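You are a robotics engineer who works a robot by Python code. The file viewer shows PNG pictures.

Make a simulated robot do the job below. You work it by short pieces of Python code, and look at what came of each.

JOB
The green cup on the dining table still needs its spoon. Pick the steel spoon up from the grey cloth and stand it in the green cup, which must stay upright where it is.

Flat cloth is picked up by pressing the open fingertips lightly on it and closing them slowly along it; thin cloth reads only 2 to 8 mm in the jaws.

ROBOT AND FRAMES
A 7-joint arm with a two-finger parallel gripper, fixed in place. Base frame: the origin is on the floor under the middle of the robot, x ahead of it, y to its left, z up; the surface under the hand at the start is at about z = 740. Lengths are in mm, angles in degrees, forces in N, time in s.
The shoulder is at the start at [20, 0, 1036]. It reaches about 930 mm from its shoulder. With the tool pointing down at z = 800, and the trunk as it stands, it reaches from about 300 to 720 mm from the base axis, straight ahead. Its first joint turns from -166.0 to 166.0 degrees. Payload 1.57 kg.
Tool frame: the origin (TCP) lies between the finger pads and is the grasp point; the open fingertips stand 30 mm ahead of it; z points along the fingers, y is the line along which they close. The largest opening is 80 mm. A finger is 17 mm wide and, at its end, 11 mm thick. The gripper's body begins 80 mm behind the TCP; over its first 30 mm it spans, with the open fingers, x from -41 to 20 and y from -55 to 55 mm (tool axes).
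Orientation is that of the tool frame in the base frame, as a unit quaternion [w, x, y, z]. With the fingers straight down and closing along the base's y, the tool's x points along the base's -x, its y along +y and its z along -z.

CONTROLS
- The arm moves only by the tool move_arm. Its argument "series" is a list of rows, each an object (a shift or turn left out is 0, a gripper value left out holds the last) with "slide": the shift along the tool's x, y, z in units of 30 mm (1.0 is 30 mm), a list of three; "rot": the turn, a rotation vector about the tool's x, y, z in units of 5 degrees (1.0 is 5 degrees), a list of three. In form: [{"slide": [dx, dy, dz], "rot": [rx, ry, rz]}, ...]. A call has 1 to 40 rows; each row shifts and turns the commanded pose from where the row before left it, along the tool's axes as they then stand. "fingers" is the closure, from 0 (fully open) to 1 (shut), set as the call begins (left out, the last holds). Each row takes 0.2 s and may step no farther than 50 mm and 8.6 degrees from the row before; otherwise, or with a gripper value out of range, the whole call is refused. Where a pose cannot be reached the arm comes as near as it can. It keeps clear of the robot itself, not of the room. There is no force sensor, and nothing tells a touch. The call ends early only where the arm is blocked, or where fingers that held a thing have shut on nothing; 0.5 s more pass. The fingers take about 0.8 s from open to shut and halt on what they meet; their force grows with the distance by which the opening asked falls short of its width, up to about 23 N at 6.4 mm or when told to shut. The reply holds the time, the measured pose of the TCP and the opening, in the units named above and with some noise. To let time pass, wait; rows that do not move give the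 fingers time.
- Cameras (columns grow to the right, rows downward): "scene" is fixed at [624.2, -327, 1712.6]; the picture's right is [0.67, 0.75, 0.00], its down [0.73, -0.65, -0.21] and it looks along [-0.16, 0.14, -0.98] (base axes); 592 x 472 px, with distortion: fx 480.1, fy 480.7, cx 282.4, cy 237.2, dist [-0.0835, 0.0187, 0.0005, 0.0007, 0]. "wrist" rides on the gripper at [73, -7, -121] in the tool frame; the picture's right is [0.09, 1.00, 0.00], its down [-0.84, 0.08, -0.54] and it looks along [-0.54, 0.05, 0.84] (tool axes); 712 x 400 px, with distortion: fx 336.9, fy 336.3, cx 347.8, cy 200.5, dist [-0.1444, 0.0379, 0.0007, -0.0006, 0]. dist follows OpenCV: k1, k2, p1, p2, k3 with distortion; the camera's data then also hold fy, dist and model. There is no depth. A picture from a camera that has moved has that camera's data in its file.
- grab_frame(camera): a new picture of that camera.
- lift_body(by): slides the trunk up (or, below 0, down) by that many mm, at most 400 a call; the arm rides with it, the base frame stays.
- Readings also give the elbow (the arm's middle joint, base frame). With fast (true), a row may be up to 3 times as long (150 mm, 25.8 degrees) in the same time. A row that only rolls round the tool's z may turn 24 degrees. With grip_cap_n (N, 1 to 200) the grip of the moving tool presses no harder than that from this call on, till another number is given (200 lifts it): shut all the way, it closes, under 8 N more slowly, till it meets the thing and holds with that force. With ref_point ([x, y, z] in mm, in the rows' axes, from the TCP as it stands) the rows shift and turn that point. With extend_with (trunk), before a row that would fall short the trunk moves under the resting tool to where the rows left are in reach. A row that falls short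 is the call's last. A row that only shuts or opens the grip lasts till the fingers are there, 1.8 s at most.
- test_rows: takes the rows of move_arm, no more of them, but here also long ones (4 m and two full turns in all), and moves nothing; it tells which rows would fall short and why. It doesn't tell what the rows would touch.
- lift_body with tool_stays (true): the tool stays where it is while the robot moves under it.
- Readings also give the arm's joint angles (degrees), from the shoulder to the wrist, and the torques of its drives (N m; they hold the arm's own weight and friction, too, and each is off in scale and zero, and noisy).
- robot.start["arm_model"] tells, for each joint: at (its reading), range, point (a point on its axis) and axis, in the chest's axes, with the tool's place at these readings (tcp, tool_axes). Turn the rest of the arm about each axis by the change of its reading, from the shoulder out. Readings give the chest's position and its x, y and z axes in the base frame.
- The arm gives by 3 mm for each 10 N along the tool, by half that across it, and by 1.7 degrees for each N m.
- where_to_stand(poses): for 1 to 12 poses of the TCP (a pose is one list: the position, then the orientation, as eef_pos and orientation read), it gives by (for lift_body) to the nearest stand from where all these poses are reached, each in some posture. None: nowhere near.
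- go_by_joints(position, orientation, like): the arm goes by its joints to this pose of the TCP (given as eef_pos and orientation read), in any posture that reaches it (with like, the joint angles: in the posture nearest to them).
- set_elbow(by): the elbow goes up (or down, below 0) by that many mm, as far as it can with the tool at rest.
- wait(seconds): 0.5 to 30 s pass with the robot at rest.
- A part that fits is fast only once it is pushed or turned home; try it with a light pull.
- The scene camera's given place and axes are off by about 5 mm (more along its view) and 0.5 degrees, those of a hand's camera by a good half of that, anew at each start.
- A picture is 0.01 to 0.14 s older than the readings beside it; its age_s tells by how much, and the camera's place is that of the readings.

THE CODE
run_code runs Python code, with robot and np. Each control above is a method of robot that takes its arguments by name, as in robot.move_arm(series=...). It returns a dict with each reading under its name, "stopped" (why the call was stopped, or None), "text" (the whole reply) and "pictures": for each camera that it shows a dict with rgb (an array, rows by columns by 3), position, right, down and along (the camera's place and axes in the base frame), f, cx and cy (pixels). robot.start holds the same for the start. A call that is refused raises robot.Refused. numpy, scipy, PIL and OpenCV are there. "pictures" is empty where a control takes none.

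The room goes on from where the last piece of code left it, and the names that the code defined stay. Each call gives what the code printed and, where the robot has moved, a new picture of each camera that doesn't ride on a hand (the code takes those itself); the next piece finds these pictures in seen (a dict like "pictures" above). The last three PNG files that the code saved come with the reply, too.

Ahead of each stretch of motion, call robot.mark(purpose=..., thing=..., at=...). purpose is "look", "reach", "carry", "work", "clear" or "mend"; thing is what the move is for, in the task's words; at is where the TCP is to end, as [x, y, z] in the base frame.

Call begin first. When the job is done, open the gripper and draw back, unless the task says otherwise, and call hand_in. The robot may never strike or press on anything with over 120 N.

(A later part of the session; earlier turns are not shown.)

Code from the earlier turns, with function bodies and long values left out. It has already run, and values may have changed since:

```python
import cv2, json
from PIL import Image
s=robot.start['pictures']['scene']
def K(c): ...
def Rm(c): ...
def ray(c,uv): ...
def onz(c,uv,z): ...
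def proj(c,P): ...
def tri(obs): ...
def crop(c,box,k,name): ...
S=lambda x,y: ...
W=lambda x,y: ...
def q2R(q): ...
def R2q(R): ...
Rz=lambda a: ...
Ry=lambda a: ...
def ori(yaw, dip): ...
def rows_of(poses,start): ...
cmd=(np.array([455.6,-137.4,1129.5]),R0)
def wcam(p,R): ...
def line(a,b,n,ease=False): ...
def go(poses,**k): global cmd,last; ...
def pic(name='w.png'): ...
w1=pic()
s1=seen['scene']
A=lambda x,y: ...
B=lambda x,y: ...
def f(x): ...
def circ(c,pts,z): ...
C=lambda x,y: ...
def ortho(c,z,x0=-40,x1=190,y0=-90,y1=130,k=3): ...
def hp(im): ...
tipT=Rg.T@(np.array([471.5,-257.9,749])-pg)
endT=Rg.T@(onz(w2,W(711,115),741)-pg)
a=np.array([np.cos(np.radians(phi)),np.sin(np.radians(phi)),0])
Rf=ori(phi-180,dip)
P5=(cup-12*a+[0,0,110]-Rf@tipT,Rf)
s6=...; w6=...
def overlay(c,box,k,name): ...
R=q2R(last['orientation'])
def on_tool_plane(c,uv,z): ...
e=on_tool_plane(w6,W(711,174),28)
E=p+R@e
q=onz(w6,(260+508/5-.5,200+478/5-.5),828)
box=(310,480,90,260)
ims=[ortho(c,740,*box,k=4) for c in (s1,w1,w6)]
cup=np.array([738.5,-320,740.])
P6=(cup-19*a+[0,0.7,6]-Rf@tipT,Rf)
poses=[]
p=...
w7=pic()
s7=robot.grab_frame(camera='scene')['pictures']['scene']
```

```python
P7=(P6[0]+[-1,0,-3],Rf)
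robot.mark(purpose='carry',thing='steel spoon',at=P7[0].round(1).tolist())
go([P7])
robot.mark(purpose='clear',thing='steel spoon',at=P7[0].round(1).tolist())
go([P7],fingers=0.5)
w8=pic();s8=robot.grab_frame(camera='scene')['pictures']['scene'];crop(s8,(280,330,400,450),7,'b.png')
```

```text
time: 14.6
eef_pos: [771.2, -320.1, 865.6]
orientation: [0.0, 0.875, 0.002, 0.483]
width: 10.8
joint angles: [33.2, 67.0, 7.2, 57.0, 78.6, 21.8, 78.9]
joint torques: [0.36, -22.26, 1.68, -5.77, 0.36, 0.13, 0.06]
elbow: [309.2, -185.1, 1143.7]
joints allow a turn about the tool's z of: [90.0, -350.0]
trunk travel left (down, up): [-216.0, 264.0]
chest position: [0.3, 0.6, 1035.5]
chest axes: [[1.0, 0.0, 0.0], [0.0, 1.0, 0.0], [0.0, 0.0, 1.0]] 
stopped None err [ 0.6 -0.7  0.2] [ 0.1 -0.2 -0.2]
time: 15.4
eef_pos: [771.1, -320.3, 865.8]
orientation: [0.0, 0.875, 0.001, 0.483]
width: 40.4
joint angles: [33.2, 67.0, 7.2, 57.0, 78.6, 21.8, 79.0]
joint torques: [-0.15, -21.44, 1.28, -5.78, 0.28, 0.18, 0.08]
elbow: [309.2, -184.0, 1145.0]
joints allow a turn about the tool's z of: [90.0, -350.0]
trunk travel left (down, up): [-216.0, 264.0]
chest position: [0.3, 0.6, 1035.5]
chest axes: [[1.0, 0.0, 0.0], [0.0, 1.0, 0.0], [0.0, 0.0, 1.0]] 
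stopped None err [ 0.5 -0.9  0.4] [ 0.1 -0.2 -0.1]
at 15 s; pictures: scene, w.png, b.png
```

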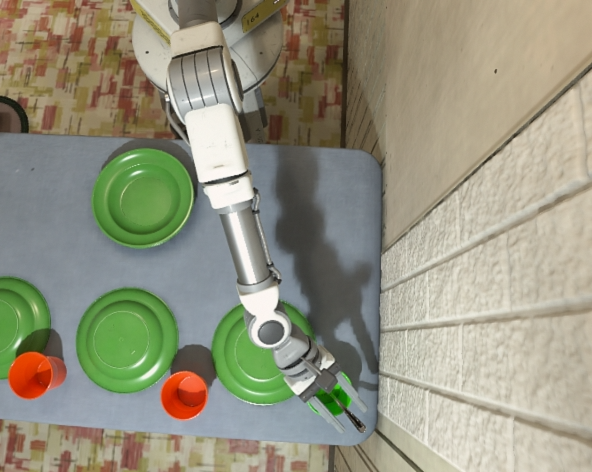

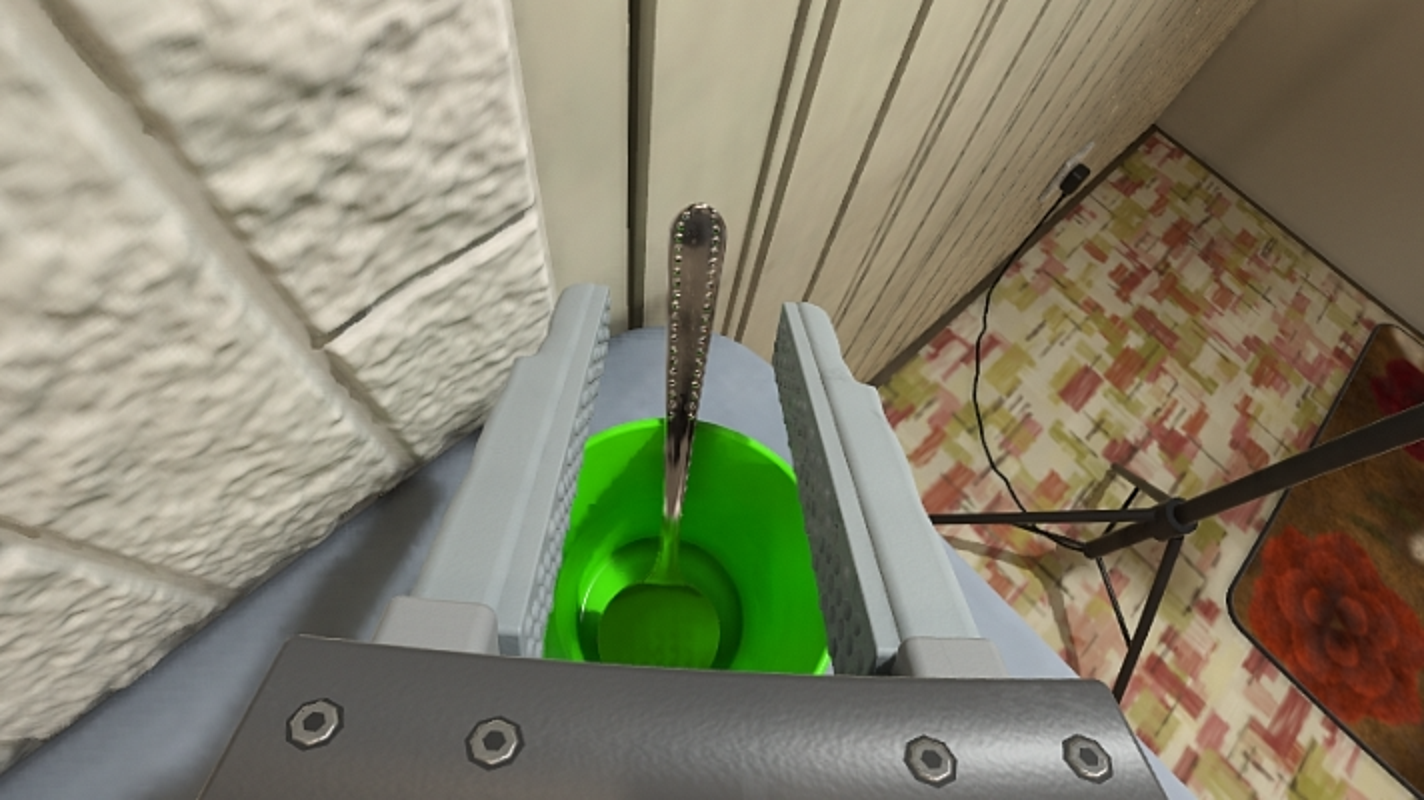

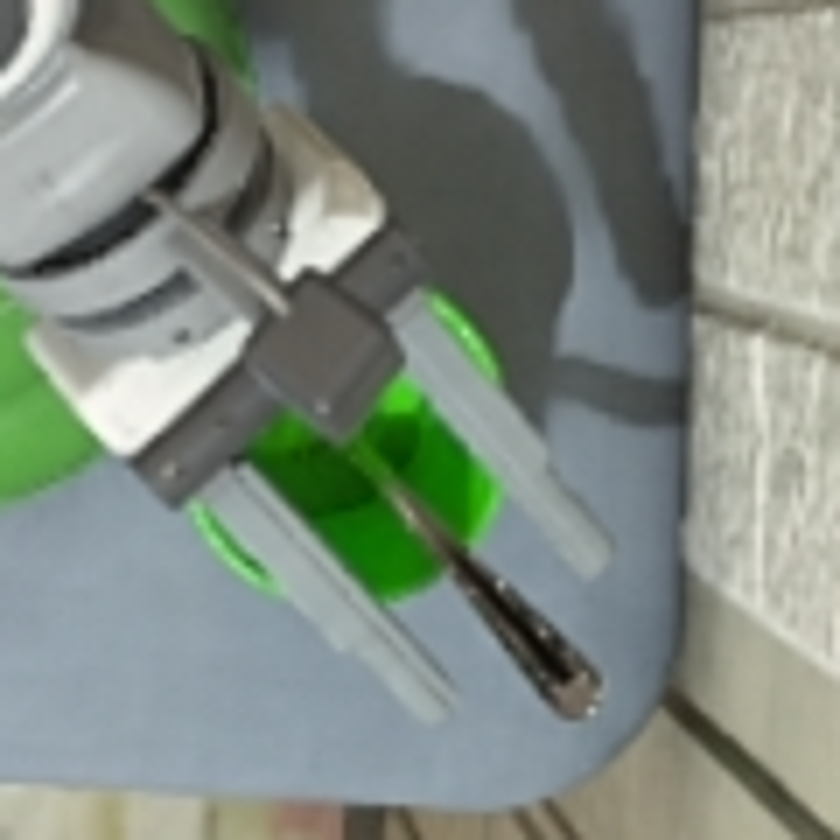

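```python
P8=(P7[0]-150*Rf[:,2]+[0,0,35],Rf)
poses=line(P7,P8,7,True)
t=robot.test_rows(series=rows_of(poses,cmd))['text'];print(t)
if 'every row' in t:
    robot.mark(purpose='clear',thing='steel spoon',at=P8[0].round(1).tolist())
    go(poses,fingers=0.0)
    w9=pic();s9=robot.grab_frame(camera='scene')['pictures']['scene']
    Image.fromarray(np.hstack([c['rgb'][330:450,280:400] for c in (s,s9)])).resize((1440,720),Image.BICUBIC).save('b.png')
```

```text
every row is in reach
time: 17.3
eef_pos: [644.1, -320.3, 977.6]
orientation: [0.001, 0.875, 0.001, 0.484]
width: 80.1
joint angles: [46.2, 40.7, 14.1, 90.1, 87.3, 23.7, 64.2]
joint torques: [-0.09, -17.39, 1.64, -5.6, 0.19, 0.53, 0.11]
elbow: [206.0, -183.0, 1287.5]
joints allow a turn about the tool's z of: [100.0, -360.0]
trunk travel left (down, up): [-216.0, 264.0]
chest position: [0.3, 0.6, 1035.5]
chest axes: [[1.0, 0.0, 0.0], [0.0, 1.0, 0.0], [0.0, 0.0, 1.0]] 
stopped None err [ 0.7 -0.9 -2.3] [-0.  -0.1 -0.2]
at 17 s; pictures: scene, w.png, b.png
```

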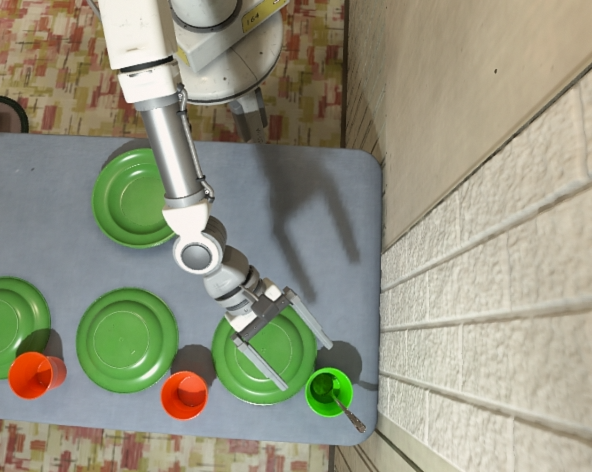

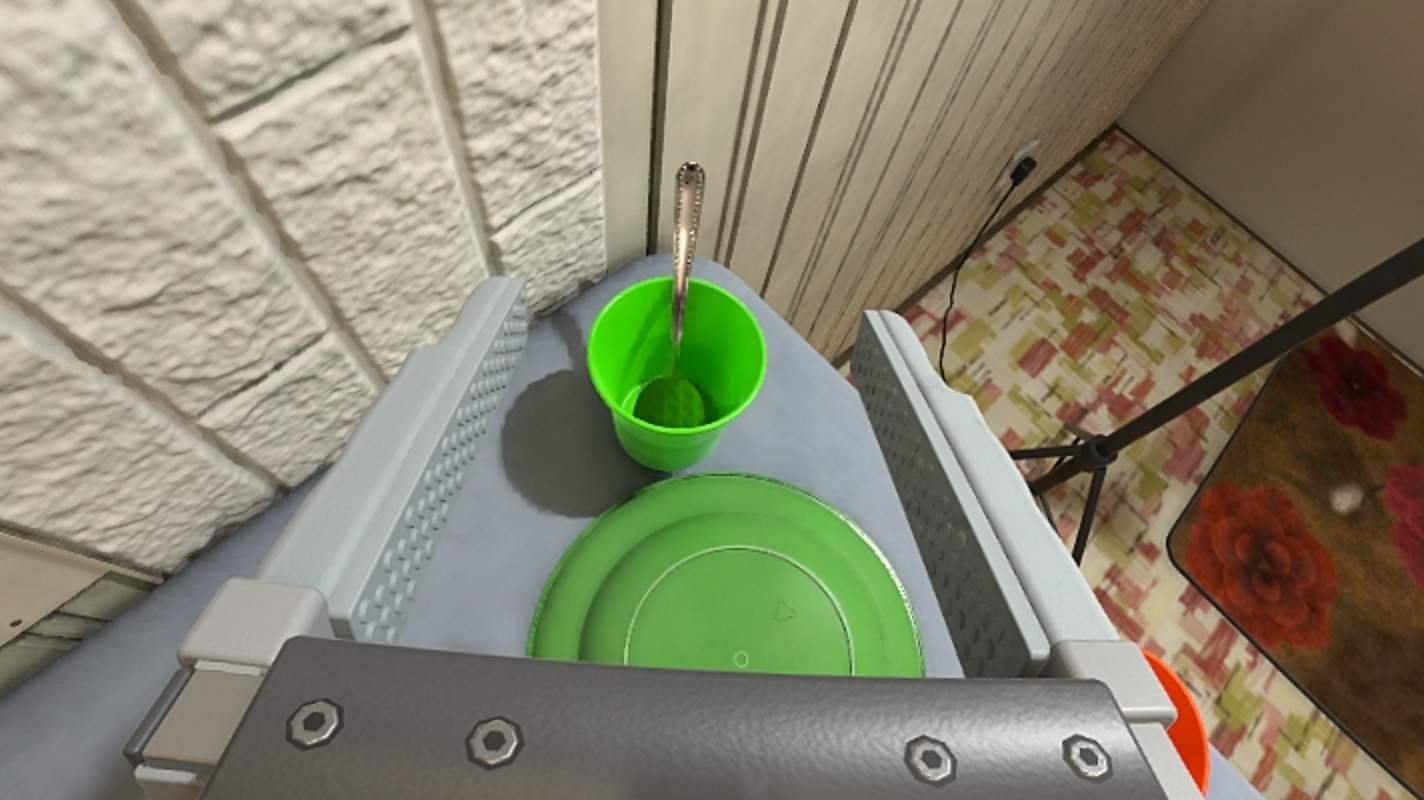

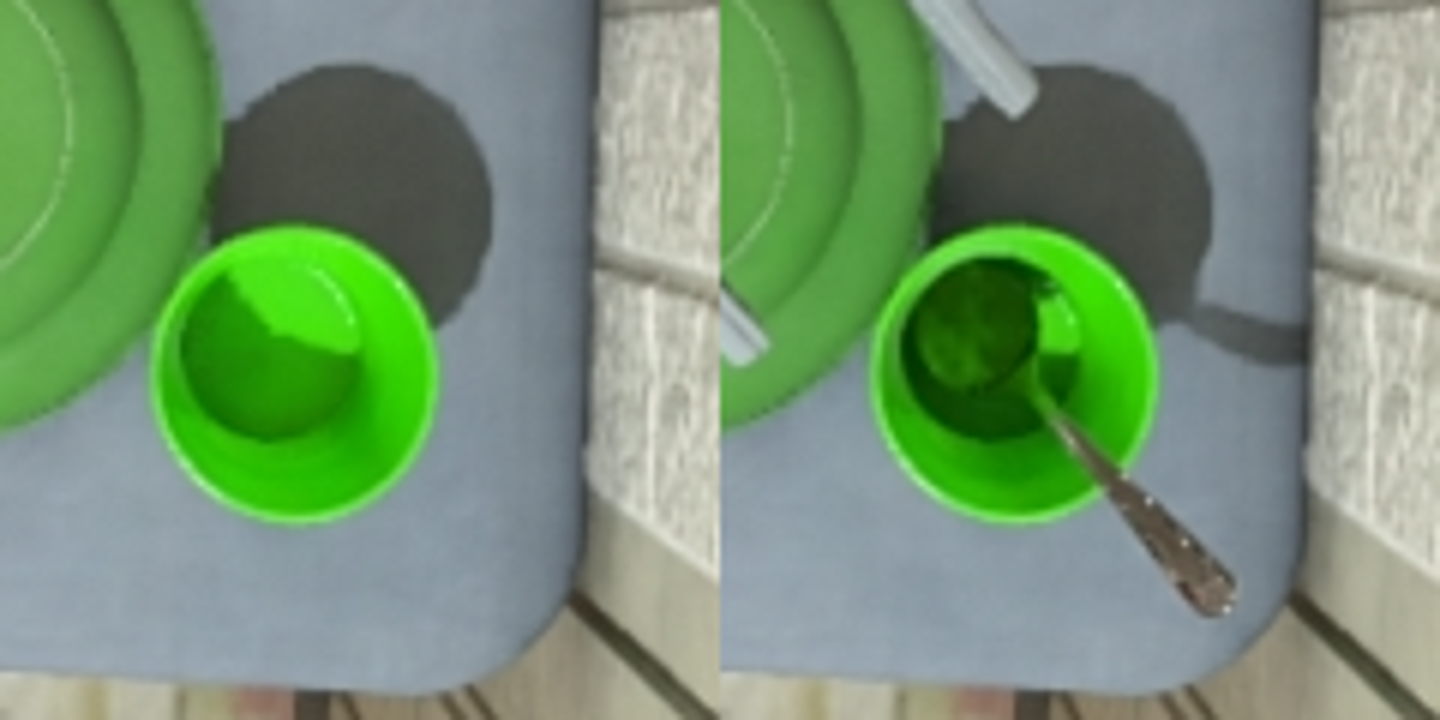

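Request:
hand_in()

```text
Handed in.
```

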